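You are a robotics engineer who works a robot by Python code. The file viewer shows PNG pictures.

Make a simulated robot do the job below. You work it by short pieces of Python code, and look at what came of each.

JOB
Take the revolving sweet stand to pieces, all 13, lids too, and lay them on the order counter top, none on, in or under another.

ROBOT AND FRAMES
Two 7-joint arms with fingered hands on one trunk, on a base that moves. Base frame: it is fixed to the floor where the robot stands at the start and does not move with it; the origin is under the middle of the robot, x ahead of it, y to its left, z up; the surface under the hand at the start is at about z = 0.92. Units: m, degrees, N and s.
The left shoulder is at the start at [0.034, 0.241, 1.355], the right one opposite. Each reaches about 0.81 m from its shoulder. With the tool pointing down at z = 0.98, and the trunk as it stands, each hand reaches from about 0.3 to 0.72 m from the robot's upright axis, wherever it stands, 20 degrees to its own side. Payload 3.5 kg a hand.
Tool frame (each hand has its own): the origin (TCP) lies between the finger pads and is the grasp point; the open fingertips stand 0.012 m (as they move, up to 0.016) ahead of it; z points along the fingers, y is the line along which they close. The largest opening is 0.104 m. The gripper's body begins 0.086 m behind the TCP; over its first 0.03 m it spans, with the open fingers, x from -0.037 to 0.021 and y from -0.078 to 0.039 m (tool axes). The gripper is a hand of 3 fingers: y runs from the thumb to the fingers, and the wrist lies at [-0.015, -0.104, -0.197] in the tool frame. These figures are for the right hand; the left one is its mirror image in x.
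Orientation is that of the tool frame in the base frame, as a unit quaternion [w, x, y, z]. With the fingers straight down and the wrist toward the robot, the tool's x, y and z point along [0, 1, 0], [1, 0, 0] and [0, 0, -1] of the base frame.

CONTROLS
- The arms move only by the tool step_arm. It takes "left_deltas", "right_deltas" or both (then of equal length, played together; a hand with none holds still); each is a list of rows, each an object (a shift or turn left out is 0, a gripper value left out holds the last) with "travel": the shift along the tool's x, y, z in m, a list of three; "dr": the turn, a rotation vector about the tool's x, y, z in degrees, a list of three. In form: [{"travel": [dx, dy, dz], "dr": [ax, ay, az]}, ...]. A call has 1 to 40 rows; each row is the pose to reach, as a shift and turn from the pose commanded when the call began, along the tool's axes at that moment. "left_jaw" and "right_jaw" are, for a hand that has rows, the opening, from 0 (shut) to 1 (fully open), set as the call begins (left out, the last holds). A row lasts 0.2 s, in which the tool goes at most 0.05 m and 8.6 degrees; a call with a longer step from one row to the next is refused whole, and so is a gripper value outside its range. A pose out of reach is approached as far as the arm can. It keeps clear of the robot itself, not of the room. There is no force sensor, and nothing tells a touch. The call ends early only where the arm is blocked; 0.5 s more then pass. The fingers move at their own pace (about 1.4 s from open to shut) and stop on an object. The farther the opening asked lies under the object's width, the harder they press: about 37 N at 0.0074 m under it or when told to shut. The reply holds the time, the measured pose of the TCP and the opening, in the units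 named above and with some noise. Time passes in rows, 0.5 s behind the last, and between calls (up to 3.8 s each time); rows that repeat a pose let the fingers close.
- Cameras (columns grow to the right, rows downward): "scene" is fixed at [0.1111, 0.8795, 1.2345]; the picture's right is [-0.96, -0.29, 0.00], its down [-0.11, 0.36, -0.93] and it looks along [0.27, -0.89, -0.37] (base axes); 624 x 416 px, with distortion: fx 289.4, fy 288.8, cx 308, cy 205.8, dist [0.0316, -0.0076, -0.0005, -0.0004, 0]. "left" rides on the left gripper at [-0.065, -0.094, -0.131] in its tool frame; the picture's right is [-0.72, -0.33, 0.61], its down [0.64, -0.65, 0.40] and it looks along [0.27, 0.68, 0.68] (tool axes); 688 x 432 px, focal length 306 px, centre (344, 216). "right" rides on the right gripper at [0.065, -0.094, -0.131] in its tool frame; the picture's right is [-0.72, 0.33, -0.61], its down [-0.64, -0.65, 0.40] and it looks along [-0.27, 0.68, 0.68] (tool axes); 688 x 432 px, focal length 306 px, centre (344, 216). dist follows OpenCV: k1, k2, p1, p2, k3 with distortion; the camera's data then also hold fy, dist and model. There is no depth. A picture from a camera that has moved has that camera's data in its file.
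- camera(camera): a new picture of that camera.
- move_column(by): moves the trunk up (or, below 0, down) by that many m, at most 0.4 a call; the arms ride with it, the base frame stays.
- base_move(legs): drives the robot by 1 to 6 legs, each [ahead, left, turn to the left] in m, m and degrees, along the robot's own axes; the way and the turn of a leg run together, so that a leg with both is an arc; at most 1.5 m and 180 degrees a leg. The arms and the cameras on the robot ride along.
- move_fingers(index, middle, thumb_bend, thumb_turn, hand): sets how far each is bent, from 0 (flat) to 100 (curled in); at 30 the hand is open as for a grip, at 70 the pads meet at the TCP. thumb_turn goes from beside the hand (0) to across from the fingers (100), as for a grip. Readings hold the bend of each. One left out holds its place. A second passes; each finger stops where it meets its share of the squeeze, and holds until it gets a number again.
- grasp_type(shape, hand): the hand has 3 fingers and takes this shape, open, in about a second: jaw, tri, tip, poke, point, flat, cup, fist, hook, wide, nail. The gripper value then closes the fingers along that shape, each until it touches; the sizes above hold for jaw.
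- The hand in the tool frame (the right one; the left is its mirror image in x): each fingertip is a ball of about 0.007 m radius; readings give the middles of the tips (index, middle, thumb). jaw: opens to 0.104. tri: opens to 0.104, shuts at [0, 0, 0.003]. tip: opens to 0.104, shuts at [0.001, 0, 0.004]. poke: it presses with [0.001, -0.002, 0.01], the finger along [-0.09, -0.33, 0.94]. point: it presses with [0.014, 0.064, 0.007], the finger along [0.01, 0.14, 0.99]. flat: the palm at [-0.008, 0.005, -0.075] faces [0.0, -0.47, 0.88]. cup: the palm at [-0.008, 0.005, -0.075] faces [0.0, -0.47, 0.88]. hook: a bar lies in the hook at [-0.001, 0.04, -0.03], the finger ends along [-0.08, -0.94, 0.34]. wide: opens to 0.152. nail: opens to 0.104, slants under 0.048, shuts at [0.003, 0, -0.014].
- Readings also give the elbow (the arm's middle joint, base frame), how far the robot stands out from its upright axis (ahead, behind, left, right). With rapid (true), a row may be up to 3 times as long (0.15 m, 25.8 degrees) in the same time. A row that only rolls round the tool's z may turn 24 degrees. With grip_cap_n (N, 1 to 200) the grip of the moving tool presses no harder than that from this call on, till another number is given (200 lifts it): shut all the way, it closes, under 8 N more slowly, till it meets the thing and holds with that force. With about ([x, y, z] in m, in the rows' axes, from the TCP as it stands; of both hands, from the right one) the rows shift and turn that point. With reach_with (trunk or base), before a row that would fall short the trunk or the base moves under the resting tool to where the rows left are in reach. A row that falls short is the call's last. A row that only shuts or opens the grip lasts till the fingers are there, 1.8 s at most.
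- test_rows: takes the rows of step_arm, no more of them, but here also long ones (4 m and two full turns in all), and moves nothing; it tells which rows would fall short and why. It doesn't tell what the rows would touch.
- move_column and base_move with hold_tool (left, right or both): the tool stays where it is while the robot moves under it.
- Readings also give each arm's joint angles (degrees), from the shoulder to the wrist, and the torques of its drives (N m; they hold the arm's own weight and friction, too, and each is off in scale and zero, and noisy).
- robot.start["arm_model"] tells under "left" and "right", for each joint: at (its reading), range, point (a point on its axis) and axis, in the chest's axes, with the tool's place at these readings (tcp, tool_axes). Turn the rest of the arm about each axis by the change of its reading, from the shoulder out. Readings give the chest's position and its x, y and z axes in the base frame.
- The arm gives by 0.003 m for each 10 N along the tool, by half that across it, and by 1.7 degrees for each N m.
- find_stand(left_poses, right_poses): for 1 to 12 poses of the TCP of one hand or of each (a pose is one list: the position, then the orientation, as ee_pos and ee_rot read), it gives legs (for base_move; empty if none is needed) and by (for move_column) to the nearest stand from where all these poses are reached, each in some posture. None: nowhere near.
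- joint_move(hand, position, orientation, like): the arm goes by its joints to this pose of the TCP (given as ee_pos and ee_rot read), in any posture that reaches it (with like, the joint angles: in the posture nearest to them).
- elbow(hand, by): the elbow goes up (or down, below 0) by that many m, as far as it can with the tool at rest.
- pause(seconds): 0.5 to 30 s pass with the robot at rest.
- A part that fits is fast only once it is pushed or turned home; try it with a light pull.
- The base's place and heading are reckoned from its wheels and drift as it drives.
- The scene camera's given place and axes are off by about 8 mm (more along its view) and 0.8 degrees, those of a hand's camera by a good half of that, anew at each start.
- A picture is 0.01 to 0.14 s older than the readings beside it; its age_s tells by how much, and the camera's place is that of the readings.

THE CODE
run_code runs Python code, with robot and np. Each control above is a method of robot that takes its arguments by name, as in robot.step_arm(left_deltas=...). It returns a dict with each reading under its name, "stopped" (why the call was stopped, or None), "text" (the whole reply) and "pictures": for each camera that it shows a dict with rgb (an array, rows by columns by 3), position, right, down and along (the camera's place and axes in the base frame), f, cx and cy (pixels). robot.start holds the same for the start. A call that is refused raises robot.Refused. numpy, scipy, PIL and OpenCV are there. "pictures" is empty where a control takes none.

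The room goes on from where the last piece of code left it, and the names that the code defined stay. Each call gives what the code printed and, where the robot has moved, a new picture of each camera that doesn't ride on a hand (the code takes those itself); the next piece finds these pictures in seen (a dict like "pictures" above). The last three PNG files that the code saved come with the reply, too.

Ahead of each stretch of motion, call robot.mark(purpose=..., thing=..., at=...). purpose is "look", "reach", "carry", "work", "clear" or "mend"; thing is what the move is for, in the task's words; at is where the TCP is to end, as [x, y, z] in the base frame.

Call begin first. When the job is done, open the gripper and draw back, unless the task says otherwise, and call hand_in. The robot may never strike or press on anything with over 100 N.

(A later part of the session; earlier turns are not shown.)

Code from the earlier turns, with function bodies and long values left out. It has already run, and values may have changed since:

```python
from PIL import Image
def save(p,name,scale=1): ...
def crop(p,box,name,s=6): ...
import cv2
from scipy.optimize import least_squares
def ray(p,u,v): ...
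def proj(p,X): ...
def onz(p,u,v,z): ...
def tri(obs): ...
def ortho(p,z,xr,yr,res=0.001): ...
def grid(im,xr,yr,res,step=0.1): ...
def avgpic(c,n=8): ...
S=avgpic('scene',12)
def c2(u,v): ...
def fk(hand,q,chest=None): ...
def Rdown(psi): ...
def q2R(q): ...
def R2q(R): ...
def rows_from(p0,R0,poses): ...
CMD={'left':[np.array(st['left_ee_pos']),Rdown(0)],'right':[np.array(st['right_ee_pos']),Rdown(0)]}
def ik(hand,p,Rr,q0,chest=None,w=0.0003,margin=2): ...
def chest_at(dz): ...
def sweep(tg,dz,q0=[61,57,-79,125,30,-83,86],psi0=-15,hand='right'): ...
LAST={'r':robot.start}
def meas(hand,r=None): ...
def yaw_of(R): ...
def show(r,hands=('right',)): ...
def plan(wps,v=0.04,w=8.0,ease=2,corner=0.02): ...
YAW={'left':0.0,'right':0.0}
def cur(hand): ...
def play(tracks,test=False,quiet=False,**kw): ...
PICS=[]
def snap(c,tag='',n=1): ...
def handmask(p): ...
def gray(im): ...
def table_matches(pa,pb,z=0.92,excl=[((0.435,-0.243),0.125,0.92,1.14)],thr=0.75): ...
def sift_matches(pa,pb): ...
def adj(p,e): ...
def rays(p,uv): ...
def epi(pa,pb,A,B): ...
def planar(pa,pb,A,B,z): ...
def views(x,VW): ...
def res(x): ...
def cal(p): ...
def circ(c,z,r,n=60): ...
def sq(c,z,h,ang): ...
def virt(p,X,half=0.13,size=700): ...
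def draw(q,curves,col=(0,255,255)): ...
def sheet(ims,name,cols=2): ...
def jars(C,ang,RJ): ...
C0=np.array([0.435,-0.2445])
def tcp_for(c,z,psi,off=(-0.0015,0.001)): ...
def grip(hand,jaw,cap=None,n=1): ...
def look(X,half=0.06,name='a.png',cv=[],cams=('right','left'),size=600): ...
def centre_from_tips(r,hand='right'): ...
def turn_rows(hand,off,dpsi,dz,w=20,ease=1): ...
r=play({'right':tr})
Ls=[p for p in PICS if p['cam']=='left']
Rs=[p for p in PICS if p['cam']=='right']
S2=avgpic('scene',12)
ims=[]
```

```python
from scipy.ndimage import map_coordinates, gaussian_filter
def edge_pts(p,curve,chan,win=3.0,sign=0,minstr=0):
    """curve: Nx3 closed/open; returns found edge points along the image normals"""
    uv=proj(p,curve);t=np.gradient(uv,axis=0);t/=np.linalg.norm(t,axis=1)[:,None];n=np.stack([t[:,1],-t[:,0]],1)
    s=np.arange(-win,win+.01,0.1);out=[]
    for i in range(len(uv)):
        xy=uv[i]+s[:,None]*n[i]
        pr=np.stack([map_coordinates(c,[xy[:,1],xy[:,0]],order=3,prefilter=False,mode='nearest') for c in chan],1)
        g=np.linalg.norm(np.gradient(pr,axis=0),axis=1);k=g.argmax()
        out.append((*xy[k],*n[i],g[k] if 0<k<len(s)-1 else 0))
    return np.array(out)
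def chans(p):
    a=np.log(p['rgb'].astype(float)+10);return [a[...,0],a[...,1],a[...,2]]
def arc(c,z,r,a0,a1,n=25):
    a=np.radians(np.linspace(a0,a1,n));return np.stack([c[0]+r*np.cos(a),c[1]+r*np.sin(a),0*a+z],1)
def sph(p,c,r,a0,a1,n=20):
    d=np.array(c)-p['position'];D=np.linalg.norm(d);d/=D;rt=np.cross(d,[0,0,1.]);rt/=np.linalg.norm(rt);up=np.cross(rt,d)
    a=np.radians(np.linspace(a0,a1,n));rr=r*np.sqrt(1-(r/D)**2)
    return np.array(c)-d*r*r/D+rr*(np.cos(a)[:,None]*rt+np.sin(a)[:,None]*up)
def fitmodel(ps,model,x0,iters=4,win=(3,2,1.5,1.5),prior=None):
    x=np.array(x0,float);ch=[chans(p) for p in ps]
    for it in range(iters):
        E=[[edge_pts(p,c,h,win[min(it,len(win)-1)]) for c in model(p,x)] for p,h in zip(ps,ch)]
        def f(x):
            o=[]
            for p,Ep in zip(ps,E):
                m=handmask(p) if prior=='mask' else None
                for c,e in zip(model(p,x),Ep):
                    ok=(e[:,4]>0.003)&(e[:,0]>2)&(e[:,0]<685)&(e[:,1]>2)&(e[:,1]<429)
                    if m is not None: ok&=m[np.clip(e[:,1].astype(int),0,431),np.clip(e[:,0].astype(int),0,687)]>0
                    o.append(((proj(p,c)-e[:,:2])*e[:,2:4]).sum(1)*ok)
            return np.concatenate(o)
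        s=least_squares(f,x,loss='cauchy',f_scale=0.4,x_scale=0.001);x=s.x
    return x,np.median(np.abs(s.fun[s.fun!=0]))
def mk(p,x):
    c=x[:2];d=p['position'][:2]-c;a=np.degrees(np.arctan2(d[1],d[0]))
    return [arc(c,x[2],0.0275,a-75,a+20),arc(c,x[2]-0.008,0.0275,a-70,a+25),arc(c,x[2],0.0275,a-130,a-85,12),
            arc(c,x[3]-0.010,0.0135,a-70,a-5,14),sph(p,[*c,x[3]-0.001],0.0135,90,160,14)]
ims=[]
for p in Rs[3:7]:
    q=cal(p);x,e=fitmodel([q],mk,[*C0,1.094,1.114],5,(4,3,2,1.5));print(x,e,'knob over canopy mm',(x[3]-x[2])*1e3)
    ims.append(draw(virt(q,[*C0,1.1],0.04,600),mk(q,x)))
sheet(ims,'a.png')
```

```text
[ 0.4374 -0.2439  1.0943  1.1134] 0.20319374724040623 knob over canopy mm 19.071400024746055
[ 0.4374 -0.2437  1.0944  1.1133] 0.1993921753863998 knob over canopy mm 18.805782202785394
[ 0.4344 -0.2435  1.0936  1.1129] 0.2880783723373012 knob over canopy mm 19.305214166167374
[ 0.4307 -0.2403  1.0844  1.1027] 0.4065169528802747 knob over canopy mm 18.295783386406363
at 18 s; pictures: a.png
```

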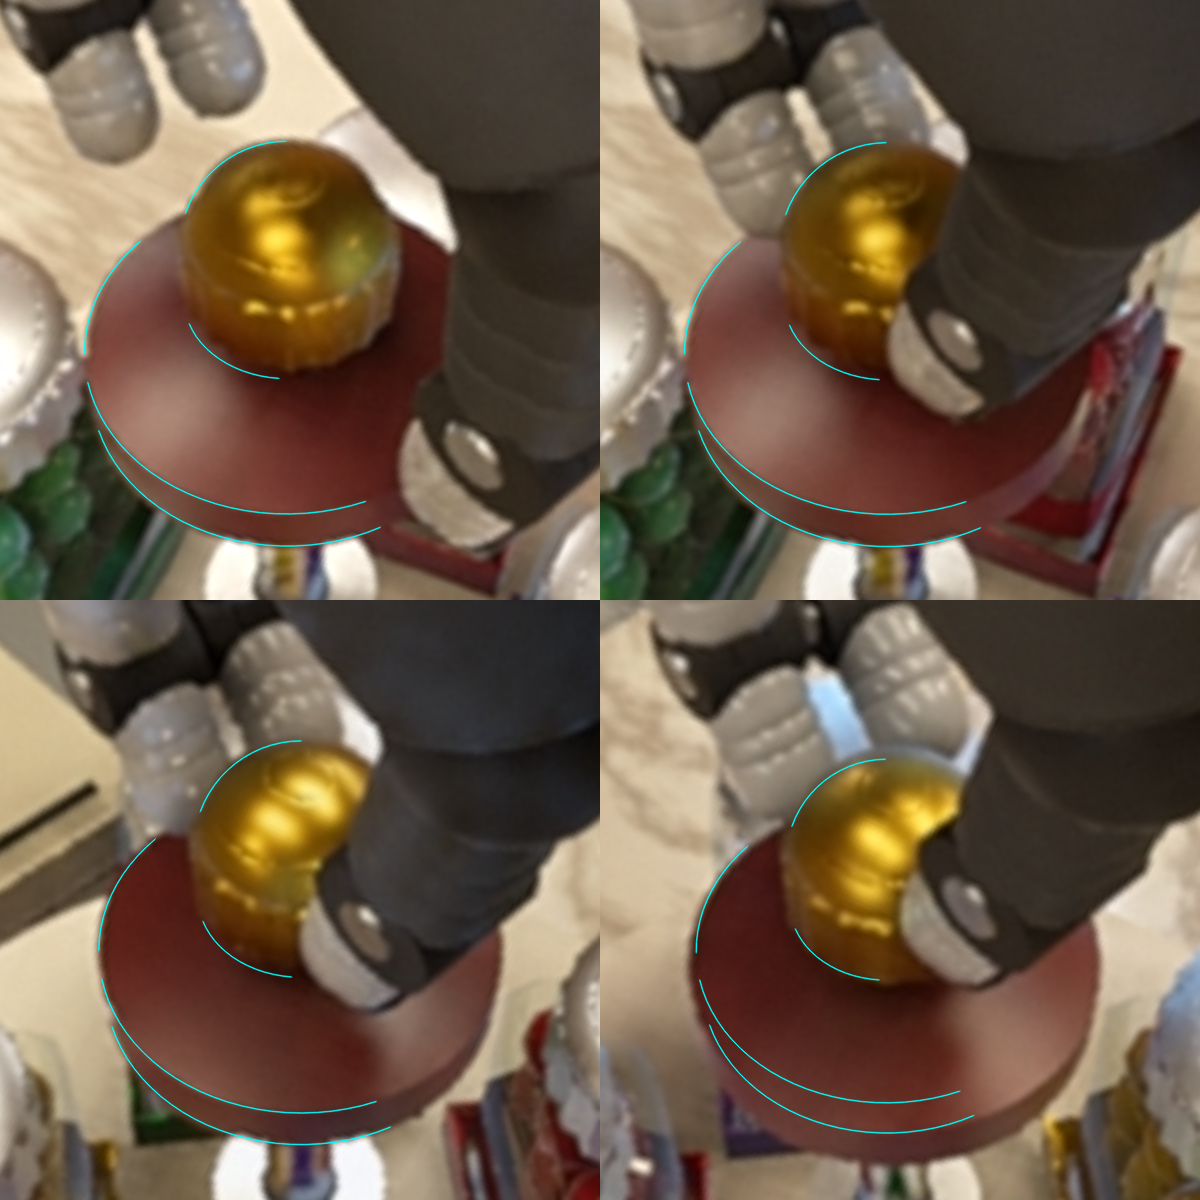

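```python
def mk(p,x):
    c=x[:2];d=p['position'][:2]-c;a=np.degrees(np.arctan2(d[1],d[0]))
    return [arc(c,x[2],0.0275,a-75,a+20),arc(c,x[2]-0.008,0.0275,a-70,a+25),arc(c,x[2],0.0275,a-130,a-85,12),
            arc(c,x[3]-0.0085,0.0135,a-70,a-5,14),sph(p,[*c,x[4]-0.001],0.0135,90,160,14)]
ims=[]
for p,x0 in zip(Rs[3:7],[[0.4374,-0.2439,1.094,1.113,1.113]]*2+[[0.4344,-0.2435,1.094,1.113,1.113],[0.4355,-0.2475,1.092,1.112,1.112]]):
    q=cal(p);x,e=fitmodel([q],mk,x0,5,(3,2,1.5,1.5));print(x,e,'knob over canopy mm',(x[3:]-x[2])*1e3)
    ims.append(draw(virt(q,[*x[:2],x[2]+0.006],0.04,600),mk(q,x)))
sheet(ims,'a.png')
```

```text
[ 0.4374 -0.2437  1.0946  1.1151  1.1136] 0.202961626059739 knob over canopy mm [20.4598 18.9526]
[ 0.4375 -0.2436  1.0947  1.1151  1.1134] 0.24750040102875254 knob over canopy mm [20.4823 18.7176]
[ 0.4345 -0.2436  1.0934  1.1149  1.1127] 0.2086030403416707 knob over canopy mm [21.4441 19.3079]
[ 0.4366 -0.2489  1.0946  1.1149  1.1151] 0.19266022467529445 knob over canopy mm [20.2425 20.512 ]
at 18 s; pictures: a.png
```

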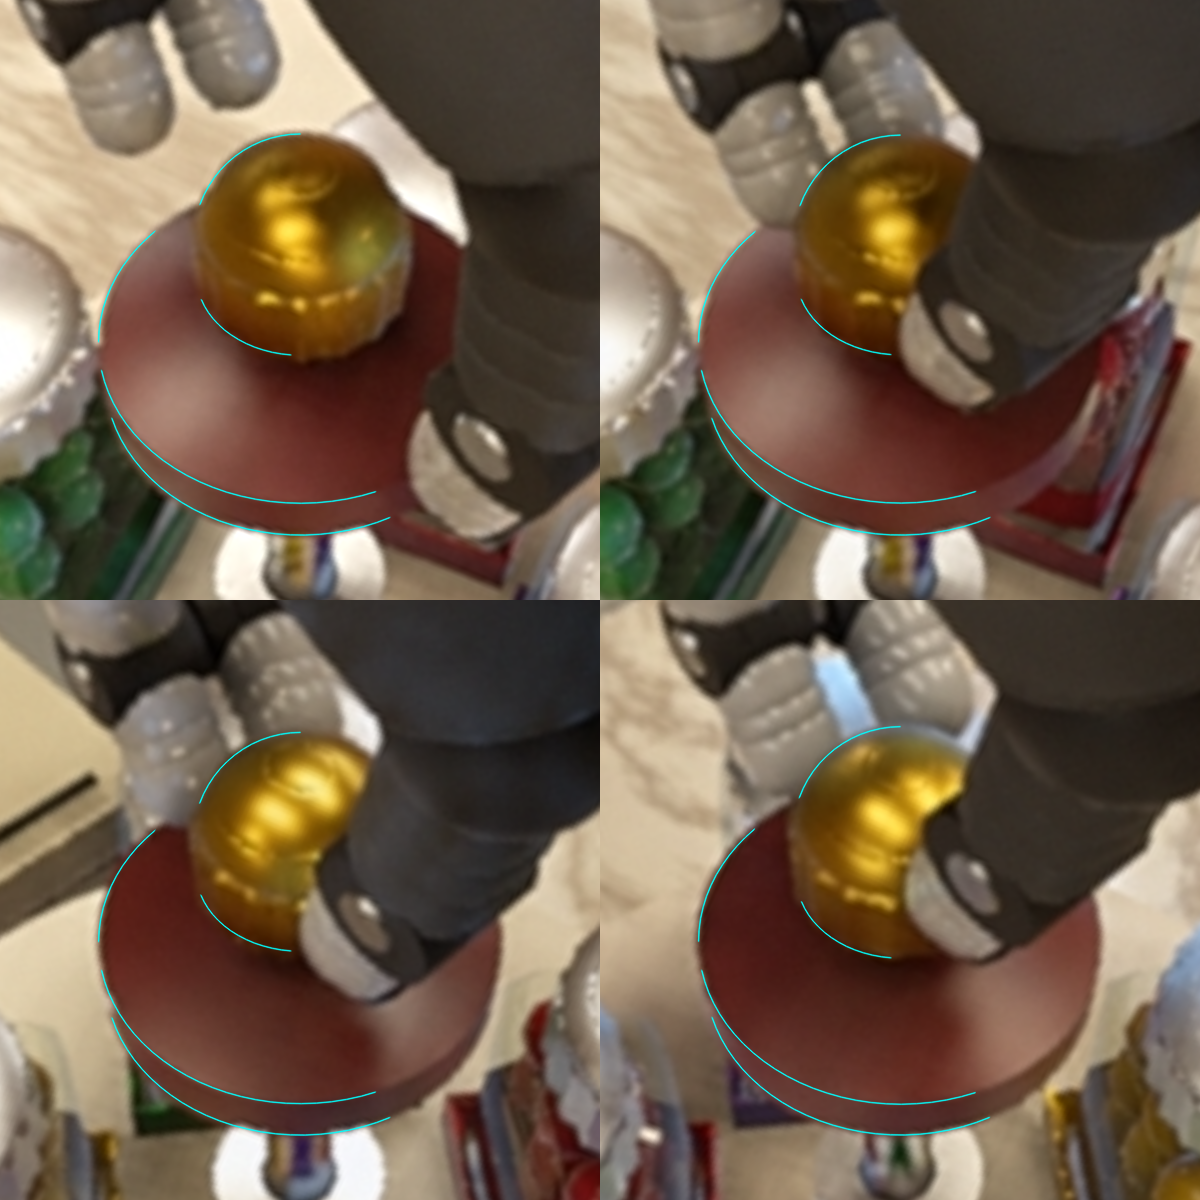

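```python
c=cur('right');g=[c[0],c[1],1.1105,c[3]]
robot.mark(purpose='mend',thing='knob of the sweet stand',at=[float(x) for x in g[:3]])
r=play({'right':[c,c,[c[0],c[1],1.113,c[3]],g]},right_jaw=0.38)
print(r['right_fingertips'],r['chest position'])
q=cal(snap('right'))
x,e=fitmodel([q],mk,[0.4366,-0.2489,1.0946,1.115,1.114],5,(3,2,1.5,1.5));print(x,e,'knob over canopy mm',(x[3:]-x[2])*1e3)
Image.fromarray(draw(virt(q,[*x[:2],x[2]+0.006],0.04,700),mk(q,x))).save('a.png')
```

```text
right t 20.5 p [ 0.4364 -0.2504  1.1105] err mm [ 1.1 -0.2  0. ] rot err [-0.2  0.  -0.2] yaw 149.8 w 0.04 
   q [96.5, 38.5, -106.6, 71.1, 129.9, -96.6, -120.2] tq [11.52, -1.39, 5.17, -0.24, 0.61, -0.33, 0.15]
[[0.0061, 0.0266, 0.0043], [-0.0112, 0.0261, 0.0036], [-0.0005, -0.0284, 0.0036]] [0.0156, 0.0, 1.3525]
[ 0.4363 -0.2482  1.0938  1.114   1.113 ] 0.2037587443248057 knob over canopy mm [20.2741 19.2398]
at 20 s; pictures: scene, a.png
```

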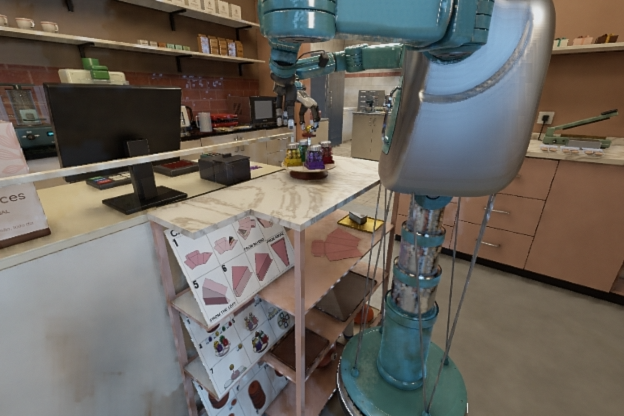

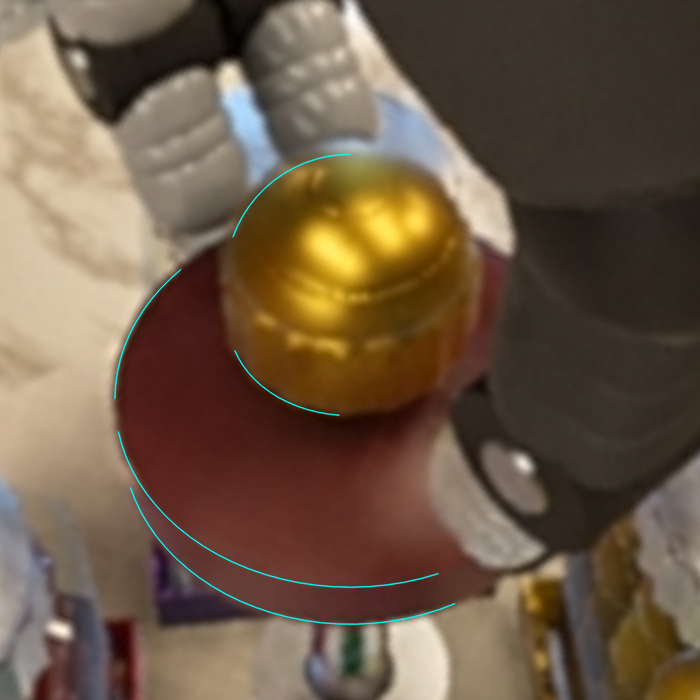

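```python
robot.mark(purpose='work',thing='knob of the sweet stand',at=[g[0],g[1],1.1175])
r=grip('right',0.0,200)
La=snap('left','prepull');Ra=snap('right','prepull')
r=play({'right':[[g[0],g[1],z,g[3]] for z in (1.112,1.114,1.116,1.1175)]});print(r['right_fingertips'],r['chest position'])
Lb=snap('left','pull');Rb=snap('right','pull')
def lined(im,st=50):
    im=im.copy()
    for y in range(0,im.shape[0],st): cv2.line(im,(0,y),(im.shape[1],y),(0,255,255),1)
    return im
sheet([lined(virt(cal(p),[*C0,1.04],0.11,750)['rgb']) for p in (La,Lb)],'a.png')
sheet([cv2.resize(p['rgb'][215:335,255:375],None,fx=5,fy=5,interpolation=cv2.INTER_CUBIC) for p in (Ra,Rb)],'b.png')
```

```text
right t 22.2 p [ 0.4367 -0.2503  1.1101] err mm [ 1.4 -0.1 -0.4] rot err [-0.2  0.  -0.2] yaw 149.8 w 0.0218 
   q [96.4, 38.4, -106.6, 71.1, 129.9, -96.6, -120.2] tq [11.88, -1.28, 5.28, -0.77, 0.74, -0.78, 0.18]
   tips [[0.0062, 0.0199, 0.0044], [-0.0107, 0.0187, 0.0028], [-0.0003, -0.0138, 0.0021]] [60.0, 62.0, 63.0, 100.0]
right t 23.4 p [ 0.438  -0.2502  1.1118] err mm [ 2.7 -0.  -5.7] rot err [-0.1  0.2 -0.2] yaw 149.8 w 0.0174 
   q [96.6, 38.5, -106.3, 71.4, 129.8, -96.8, -119.7] tq [18.4, -0.28, 9.0, -0.74, 2.29, -1.97, 0.39]
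[[0.0062, 0.0199, 0.0044], [-0.0111, 0.0169, 0.0043], [0.0011, -0.0134, 0.0032]] [0.0167, 0.0007, 1.3536]
at 23 s; pictures: scene, a.png, b.png
```

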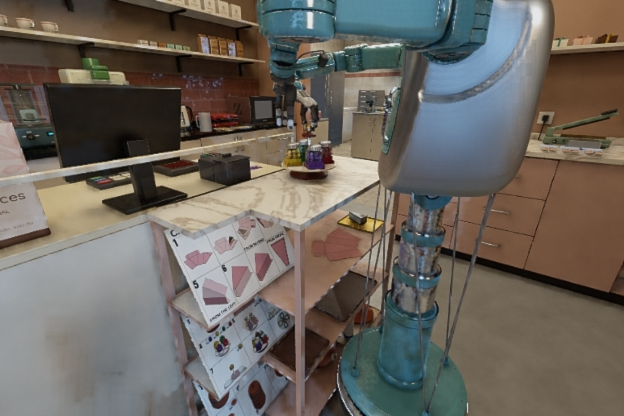

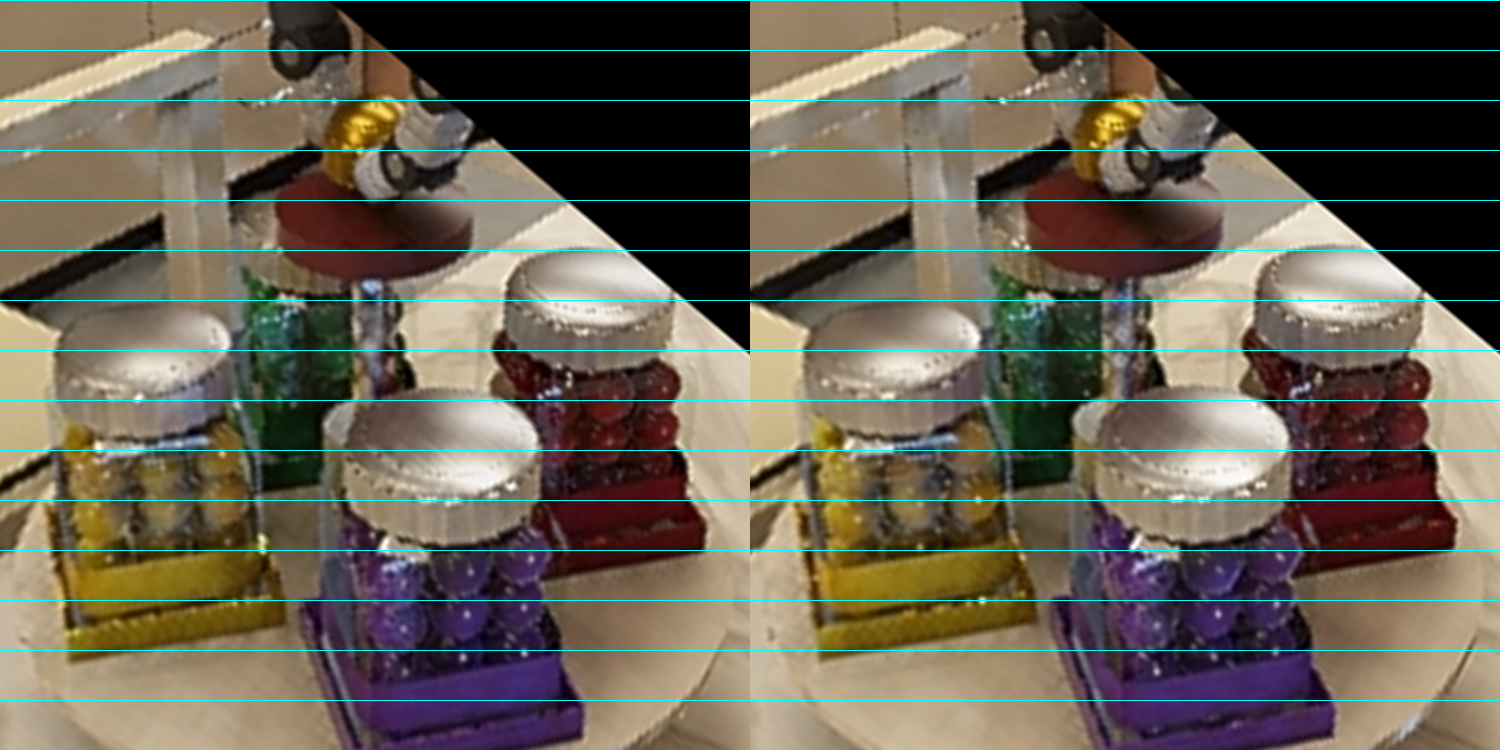

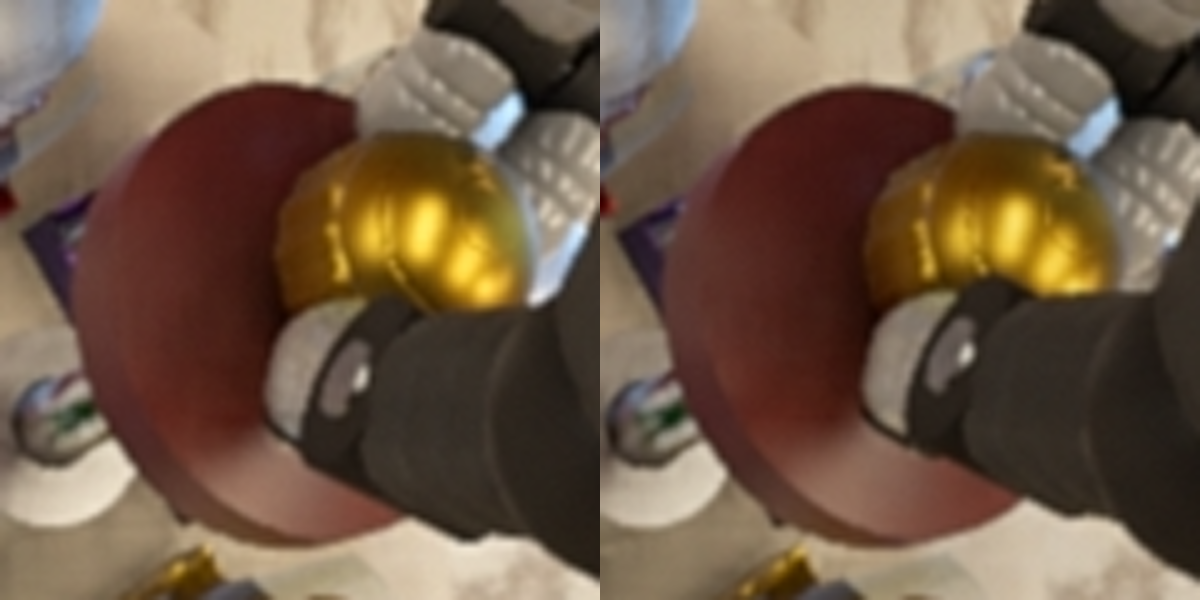

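```python
robot.mark(purpose='work',thing='knob of the sweet stand',at=[g[0],g[1],1.121])
r=play({'right':[[g[0],g[1],z,g[3]] for z in (1.1192,1.121)]});print(r['right_fingertips'],r['chest position'])
Lb=snap('left','pull');Rb=snap('right','pull')
sheet([lined(virt(cal(p),[*C0,1.04],0.11,750)['rgb']) for p in (La,Lb)],'a.png')
sheet([cv2.resize(p['rgb'][215:335,255:375],None,fx=5,fy=5,interpolation=cv2.INTER_CUBIC) for p in (Ra,Rb)],'b.png')
```

```text
right t 23.9 p [ 0.4394 -0.2493  1.1138] err mm [ 4.1  0.9 -7.2] rot err [-0.2  0.1 -0.2] yaw 149.8 w 0.017 
   q [96.6, 38.6, -106.2, 71.6, 129.8, -96.8, -119.6] tq [21.12, 0.19, 10.36, -0.89, 2.57, -3.18, 0.52]
[[0.0062, 0.0199, 0.0044], [-0.0111, 0.018, 0.004], [0.0011, -0.0134, 0.0032]] [0.017, 0.0007, 1.3536]
at 24 s; pictures: scene, a.png, b.png
```

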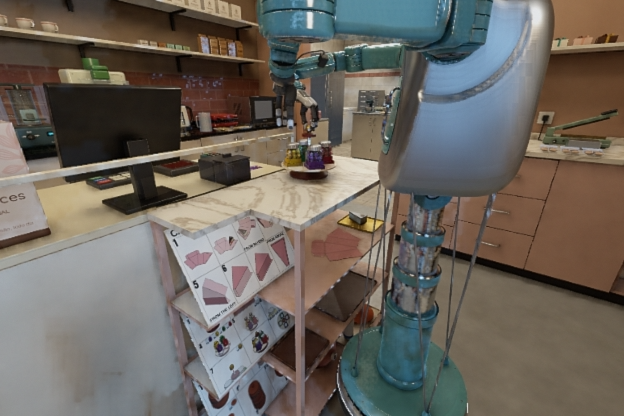

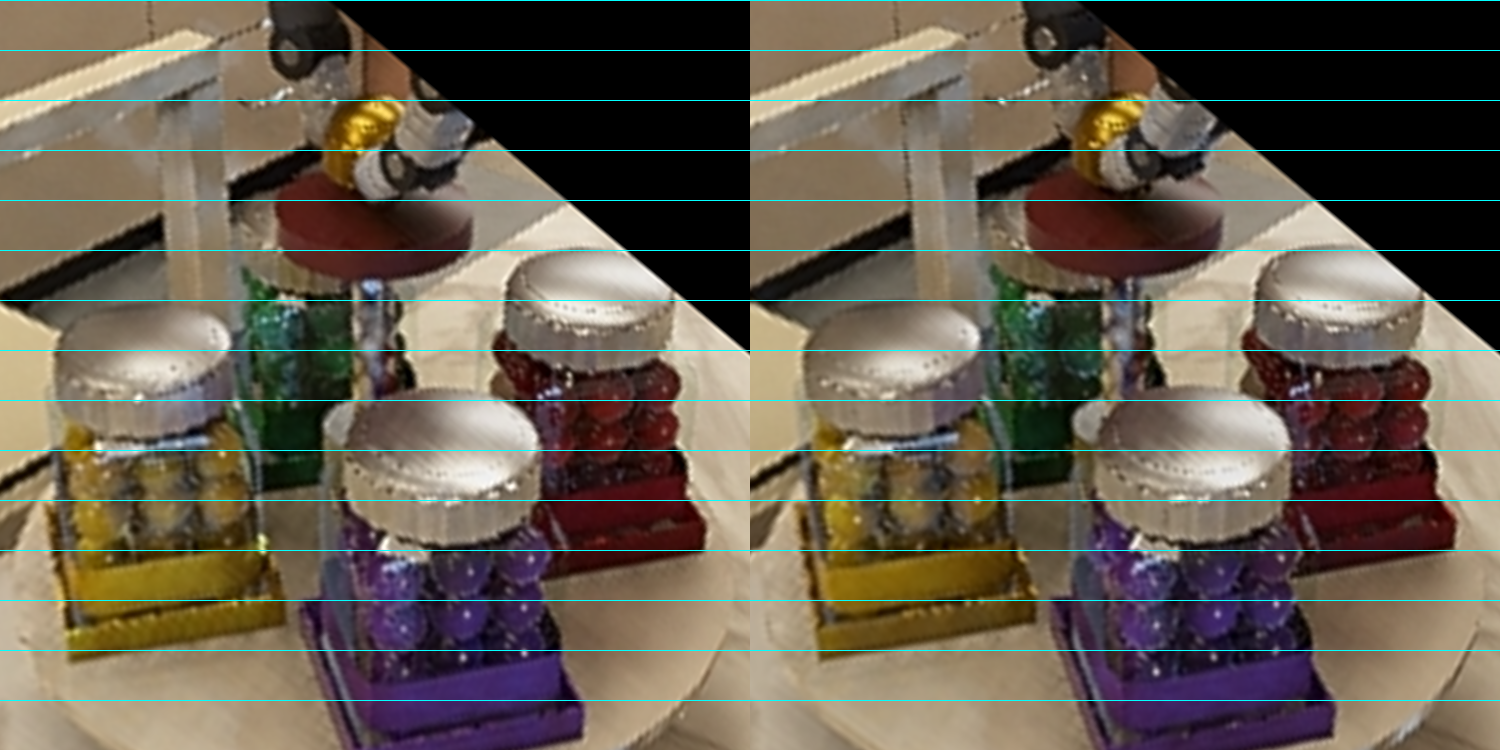

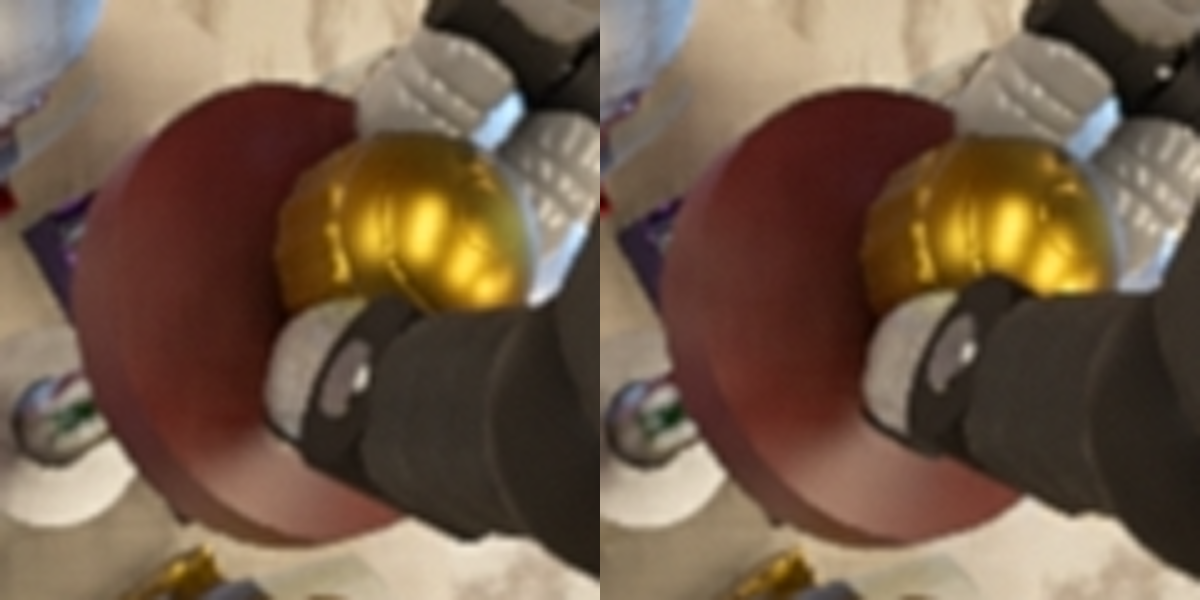

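```python
def sharp(c,n=10):
    ps=[robot.camera(camera=c)['pictures'][c] for i in range(n)]
    a=np.mean([p['rgb'].astype(float) for p in ps],0);p=dict(ps[0]);p['rgb']=np.clip(a+.5,0,255).astype(np.uint8);p['cam']=c;p['tag']='avg';PICS.append(p);return p
robot.mark(purpose='work',thing='knob of the sweet stand',at=[g[0],g[1],1.1125])
r=play({'right':[[g[0],g[1],z,g[3]] for z in (1.116,1.1125)]});print(r['right_fingertips'])
A=[sharp('right')];B=[sharp('left')]
off=(-0.002,0.003)
for k in range(2):
    r=play({'right':turn_rows('right',off,6,0,w=10,ease=0)});print(r['right_fingertips'])
    A.append(sharp('right'));B.append(sharp('left'))
def enh(im,s=12):
    im=cv2.resize(im,None,fx=s,fy=s,interpolation=cv2.INTER_LANCZOS4).astype(float)
    im=im+1.0*(im-cv2.GaussianBlur(im,(0,0),s*2));return np.clip(255*(np.clip(im,0,255)/255)**0.7,0,255).astype(np.uint8)
sheet([lined(enh(p['rgb'][232:285,300:342]),60) for p in A],'a.png',3)
sheet([lined(enh(p['rgb'][8:40,356:386],16),64) for p in B],'b.png',3)
```

```text
right t 24.6 p [ 0.4371 -0.2492  1.1112] err mm [ 1.8  1.  -1.3] rot err [ 0.   0.  -0.2] yaw 149.8 w 0.0173 
   q [96.2, 38.6, -105.9, 71.3, 129.5, -96.8, -119.8] tq [14.4, -1.12, 6.75, -0.71, 1.32, -1.77, 0.29]
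[[0.0062, 0.0199, 0.0044], [-0.0104, 0.0165, 0.0049], [0.0012, -0.0137, 0.0024]]
right t 25.4 p [ 0.4373 -0.2489  1.111 ] err mm [ 1.6  1.1 -1.5] rot err [ 0.2 -0.   0. ] yaw 156.0 w 0.0173 
   q [95.9, 36.9, -105.6, 70.1, 127.9, -99.7, -124.5] tq [14.11, -0.3, 6.0, -0.99, 0.45, -2.02, 0.28]
[[0.0062, 0.0199, 0.0044], [-0.011, 0.0166, 0.0033], [0.0012, -0.0137, 0.0024]]
right t 26.0 p [ 0.4388 -0.2489  1.1119] err mm [ 2.8  0.9 -0.6] rot err [ 0.3  0.  -0.1] yaw 161.9 w 0.0173 
   q [97.3, 35.1, -107.8, 69.6, 127.8, -101.3, -129.6] tq [13.66, -0.7, 5.84, -1.09, 0.64, -2.23, 0.33]
[[0.0062, 0.0199, 0.0044], [-0.011, 0.0166, 0.0033], [0.0012, -0.0137, 0.0024]]
at 26 s; pictures: scene, a.png, b.png
```

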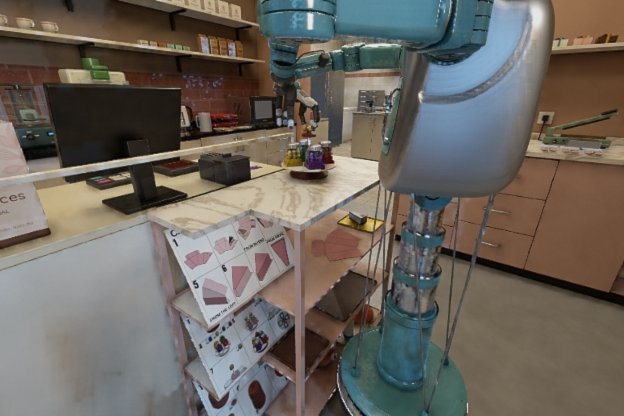

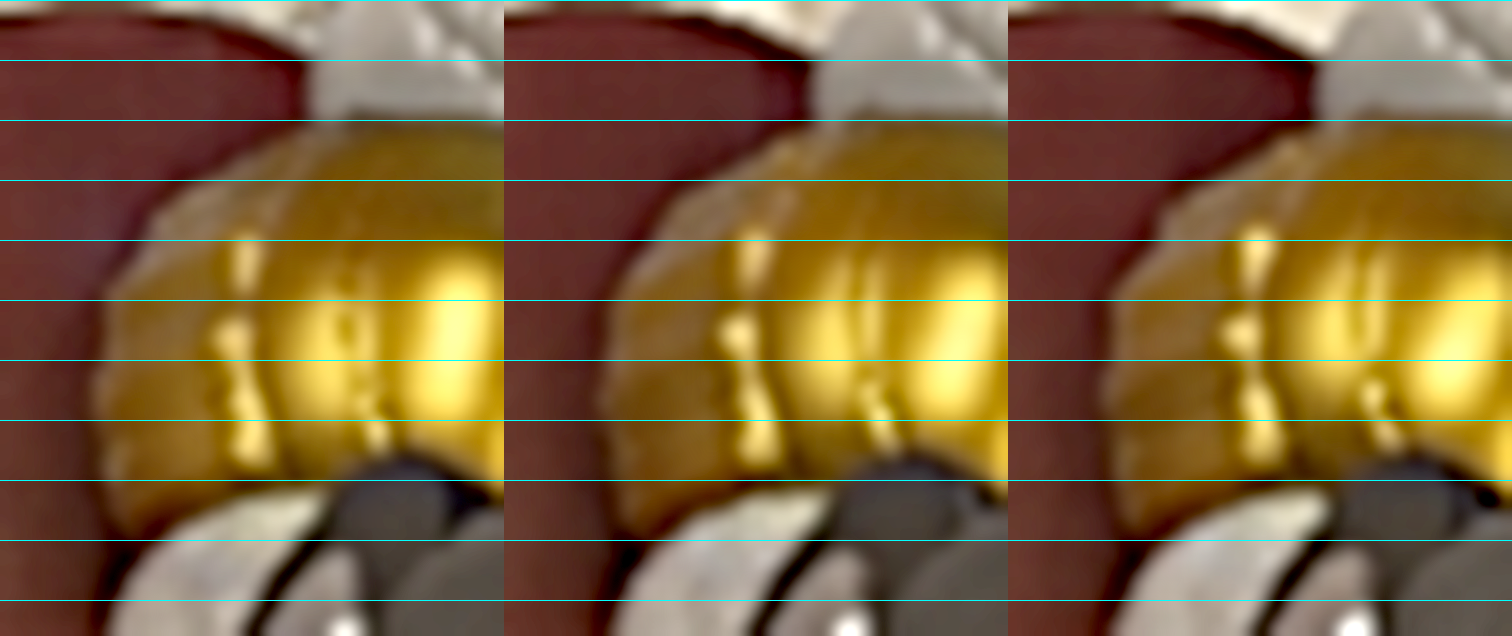

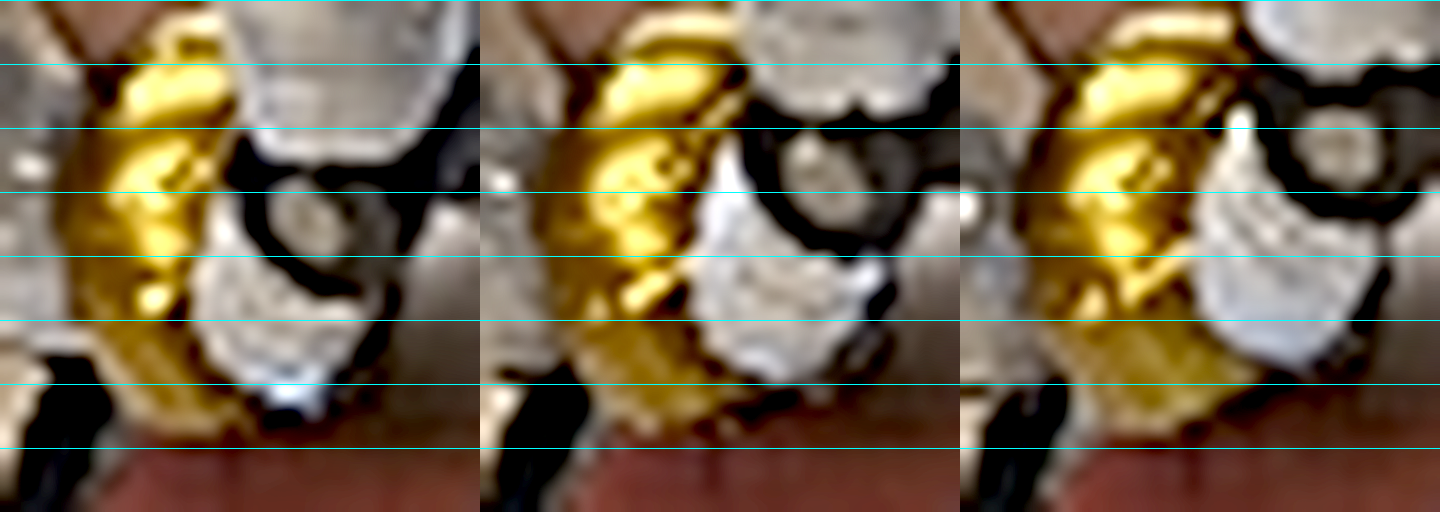

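```python
print(LAST['r']['text'].split('right joints allow')[-1][:60])
best=None
for d in (60,50,40,30):
    tr=turn_rows('right',off,d,0.0,w=16)
    r=play({'right':tr},test=True)
    if 'every row' in r['text']: best=tr;break
if best is not None:
    c=best[-1]
    back=plan([c,[c[0],c[1],c[2],-110]],w=22,ease=1,corner=0)
    print(np.round(np.vstack([best,back])[:,3]))
    play({'right':np.vstack([best,back])},test=True)
```

```text
a turn about the tool's z of: [270.0, -60.0]
trunk travel l
5 rows: every row is in reach
right fingertips at the last pose, as now bent (base frame): [[0.428, -0.264, 1.109], [0.419, -0.249, 1.11], [0.45, -0.238, 1.111]]
[ 170.  185.  200.  215.  222.  212.  191.  170.  149.  129.  108.   87.
   66.   46.   25.    4.  -17.  -37.  -58.  -79. -100. -110.]
22 rows: right hand would fall short: row 18, 19, 20, 21, 22 (row 18: joint 6, 7 at its end (1 is at the shoulder); short by 0.001 m and 96.0 degrees; another posture of the arm reaches the last pose; with reach_with the robot looks for a place from which the rows are in reach)
right fingertips at the last pose, as now bent (base frame): [[0.438, -0.267, 1.109], [0.423, -0.258, 1.11], [0.445, -0.233, 1.111]]
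at 26 s; pictures: scene
```

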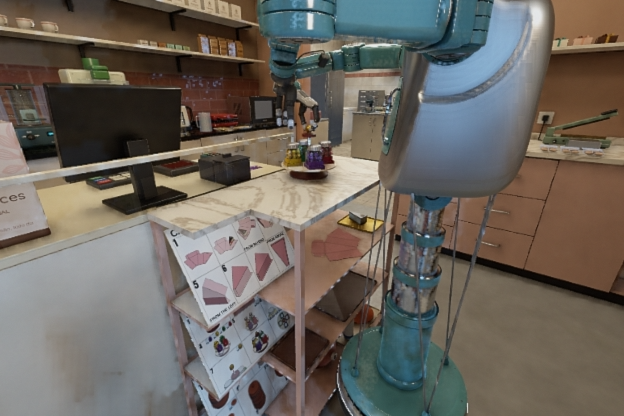

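```python
tr=turn_rows('right',off,55,0.001,w=16)
robot.mark(purpose='work',thing='knob of the sweet stand',at=[float(x) for x in tr[-1][:3]])
r=play({'right':tr});print(r['right_fingertips']);print(r['text'].split('right joints allow')[-1][:45])
def knobfit(x0=None):
    q=cal(sharp('right',5));p,Rm=meas('right')
    c=p+Rm@np.array([-0.0012,0.0012,0])
    x,e=fitmodel([q],mk,x0 if x0 is not None else [c[0],c[1],1.094,1.1145,1.113],5,(3,2,1.5,1.5));print(x,e,'knob over canopy mm',(x[3:]-x[2])*1e3)
    l=cal(sharp('left',5))
    sheet([draw(virt(q,[*x[:2],x[2]+0.006],0.04,600),mk(q,x)),lined(virt(l,[*C0,1.10],0.035,600)['rgb'])],'a.png')
knobfit()
```

```text
right t 27.5 p [ 0.4384 -0.246   1.112 ] err mm [ 1.1  0.7 -1.5] rot err [0.3 0.3 0.3] yaw -142.7 w 0.0172 
   q [98.9, 27.3, -110.1, 78.4, 107.2, -111.0, -168.4] tq [15.64, 0.27, 5.58, -1.48, -1.12, -1.85, 0.41]
[[0.0062, 0.0199, 0.0044], [-0.011, 0.0166, 0.0033], [0.0001, -0.0138, 0.0019]]
 a turn about the tool's z of: [340.0, 0.0]
t
[ 0.4381 -0.2463  1.0941  1.1155  1.1138] 0.3008990685799925 knob over canopy mm [21.462  19.7364]
at 27 s; pictures: scene, a.png
```

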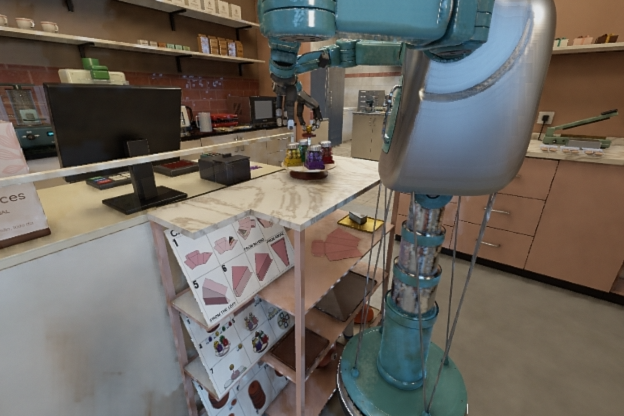

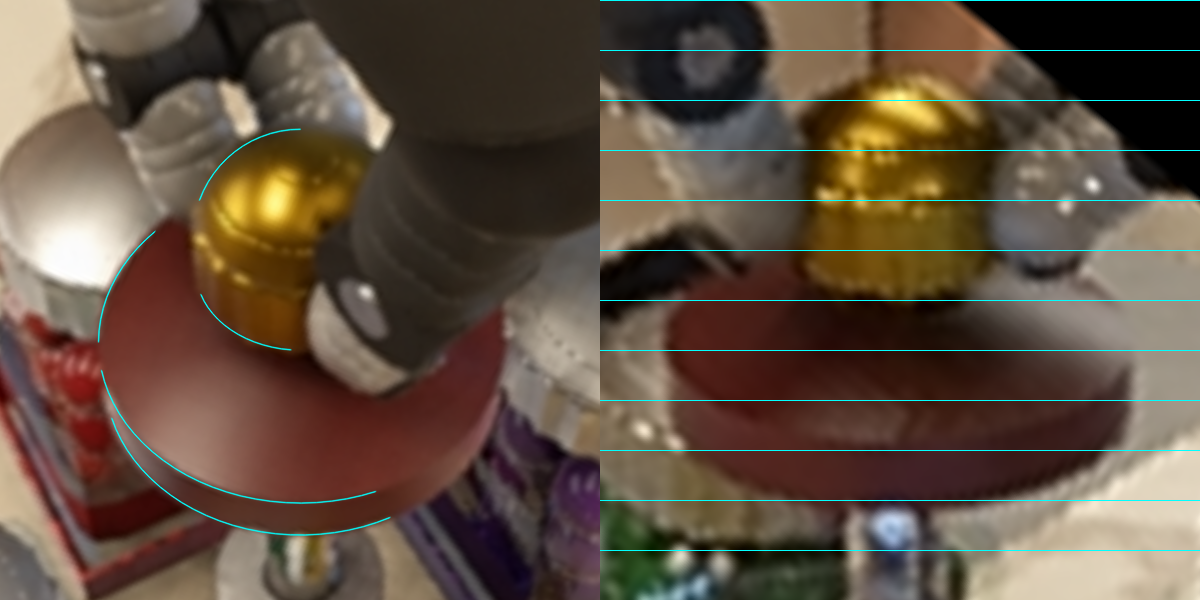

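```python
CK=np.array([0.4355,-0.2460])
def sweep_rows(c,z0,z1,a0,a1,off,w=22,ease=1):
    t=plan([[0,0,0,a0],[0,0,0,a1]],w=w,ease=ease,corner=0)
    return np.array([tcp_for(c,z0+(z1-z0)*(a-a0)/(a1-a0),a,off) for a in t[:,3]])
p0,R0_=CMD['right'];print(p0+R0_@np.array([off[0],off[1],0]))
for w in (22,15):
    tr=sweep_rows(CK,1.1115,1.1115,YAW['right'],-100,off,w=w);print(np.round(tr[:,3]))
    play({'right':tr},test=True)
```

```text
[ 0.4337 -0.2469  1.1135]
[ 206.  185.  164.  143.  122.  101.   80.   58.   37.   16.   -5.  -26.
  -47.  -68.  -89. -100.]
16 rows: right hand would fall short: row 10, 11, 12, 13, 14, 15, 16 (row 10: joint 6, 7 at its end (1 is at the shoulder); short by 0.001 m and 148.0 degrees; another posture of the arm reaches the last pose; with reach_with the robot looks for a place from which the rows are in reach)
right fingertips at the last pose, as now bent (base frame): [[0.442, -0.264, 1.108], [0.426, -0.258, 1.109], [0.442, -0.229, 1.11]]
[ 210.  195.  181.  167.  152.  138.  123.  109.   95.   80.   66.   51.
   37.   22.    8.   -6.  -21.  -35.  -50.  -64.  -78.  -93. -100.]
23 rows: right hand would fall short: row 13, 14, 15, 16, 17, 18, 19, 20, 21, 22, 23 (row 13: joint 6, 7 at its end (1 is at the shoulder); short by 0.001 m and 169.0 degrees; another posture of the arm reaches the last pose; with reach_with the robot looks for a place from which the rows are in reach)
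right fingertips at the last pose, as now bent (base frame): [[0.442, -0.264, 1.108], [0.426, -0.258, 1.109], [0.442, -0.229, 1.11]]
at 27 s; pictures: scene
```

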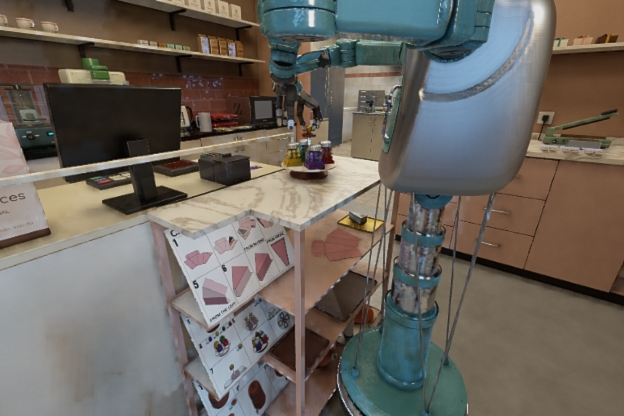

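```python
def play(tracks,test=False,quiet=False,**kw):
    n=max(len(t) for t in tracks.values());args={}
    for h,t in tracks.items():
        t=list(t)+[t[-1]]*(n-len(t));p0,R0=CMD[h]
        args[h+'_deltas']=[{'travel':[float(v) for v in R0.T@(np.array(x[:3])-p0)],'dr':[0.0,0.0,-float(x[3]-YAW[h])]} for x in t]
    if test:
        r=robot.test_rows(**args);print(n,'rows:',r['text'].split('\n')[0]);return r
    r=robot.step_arm(**args,**kw);LAST['r']=r
    for h,t in tracks.items():
        CMD[h]=[np.array(t[-1][:3]),Rdown(t[-1][3])];YAW[h]=float(t[-1][3])
    if not quiet or r['stopped']: show(r,tuple(tracks))
    if r['stopped']: print(r['text'])
    return r
def ok(tracks): return 'every row' in play(tracks,test=True)['text']
for a in (-115,-105,-95):
    tr=sweep_rows(CK,1.1115,1.1115,YAW['right'],a,off,w=22)
    ok({'right':np.vstack([tr,sweep_rows(CK,1.1115,1.1115,a,215,off,w=22)])})
```

```text
34 rows: every row is in reach
32 rows: every row is in reach
32 rows: every row is in reach
at 27 s; pictures: scene
```

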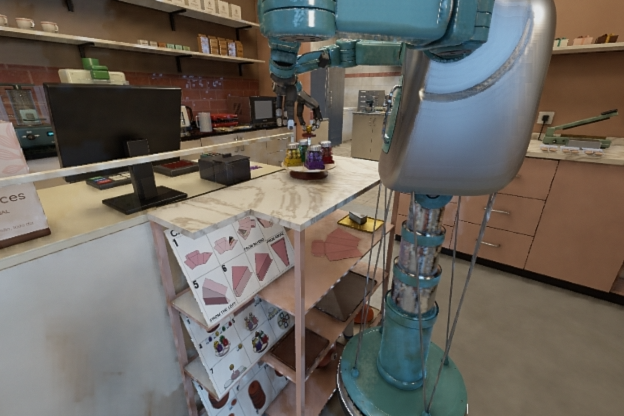

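```python
CKc=np.array([0.4345,-0.2462])   # commanded centre
c=cur('right')
tr=sweep_rows(CKc,1.1105,1.1105,YAW['right'],-110,off,w=22)
tr[:,2]+=0.005*np.sin(np.linspace(0,np.pi,len(tr)))
robot.mark(purpose='reach',thing='knob of the sweet stand',at=[float(x) for x in tr[-1][:3]])
r=play({'right':np.vstack([[[c[0],c[1],1.111,c[3]]]*2,tr])},right_jaw=0.42)
knobfit()
```

```text
right t 31.7 p [ 0.4389 -0.2442  1.1121] err mm [ 1.5 -0.1  1.6] rot err [ 0.2 -0.3 -0.3] yaw -110.3 w 0.0446 
   q [106.7, 26.8, -119.0, 93.5, 96.9, -103.9, 171.7] tq [11.26, -0.7, 4.9, -0.68, -0.31, -0.68, 0.11]
[ 0.4375 -0.2445  1.094   1.1148  1.1131] 0.20242547914845355 knob over canopy mm [20.8004 19.1148]
at 32 s; pictures: scene, a.png
```

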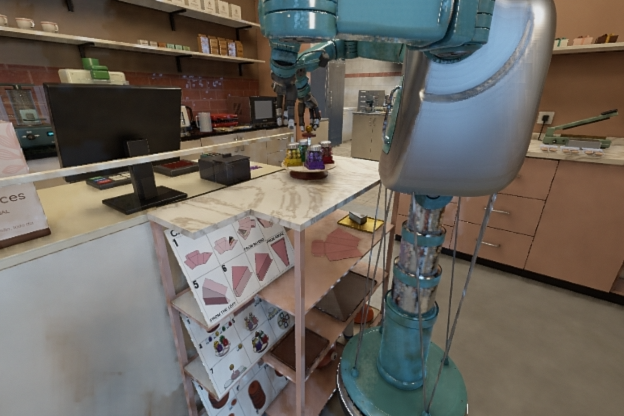

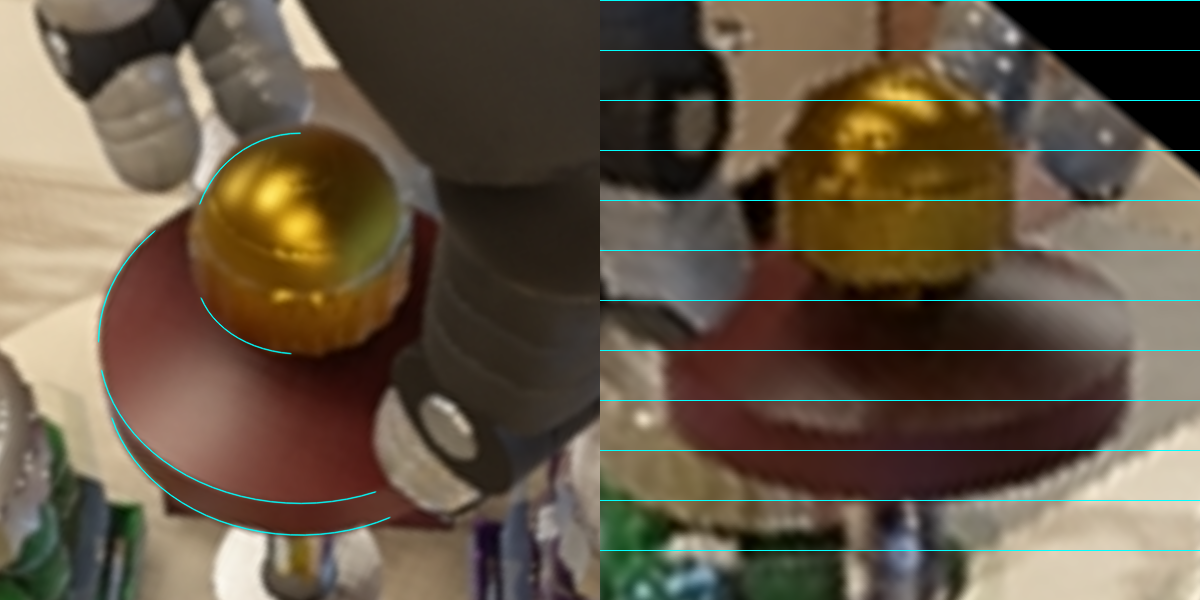

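```python
c=cur('right')
robot.mark(purpose='work',thing='knob of the sweet stand',at=[c[0],c[1],1.114])
r=grip('right',0.0,200)
tr=sweep_rows(CKc,1.1112,1.1145,YAW['right'],213,off,w=18)
r=play({'right':tr});print(r['right_fingertips'])
knobfit()
```

```text
right t 33.8 p [ 0.4407 -0.2435  1.1105] err mm [3.3 0.6 0. ] rot err [ 0.2 -0.4  0.1] yaw -109.9 w 0.0183 
   q [106.7, 26.8, -119.0, 93.4, 96.7, -103.8, 171.5] tq [11.32, -1.39, 4.48, 0.09, 1.29, -2.02, 0.0]
   tips [[0.0111, 0.0135, 0.0037], [-0.0112, 0.0207, 0.0035], [0.0013, -0.0115, 0.0019]] [66.0, 60.0, 65.0, 100.0]
right t 38.2 p [ 0.4321 -0.2459  1.1183] err mm [-6.   0.3  3.8] rot err [0.  0.5 0.3] yaw -146.7 w 0.0 
   q [99.8, 26.9, -111.9, 77.0, 110.5, -110.3, -165.8] tq [14.78, -0.98, 5.35, -3.16, -3.46, 1.88, 0.37]
[[0.0057, 0.0094, 0.0046], [-0.01, -0.006, -0.0041], [0.0135, 0.0147, -0.0056]]
[ 0.4317 -0.2467  1.0951  1.1169  1.1129] 0.3048126026571373 knob over canopy mm [21.7871 17.8162]
at 38 s; pictures: scene, a.png
```

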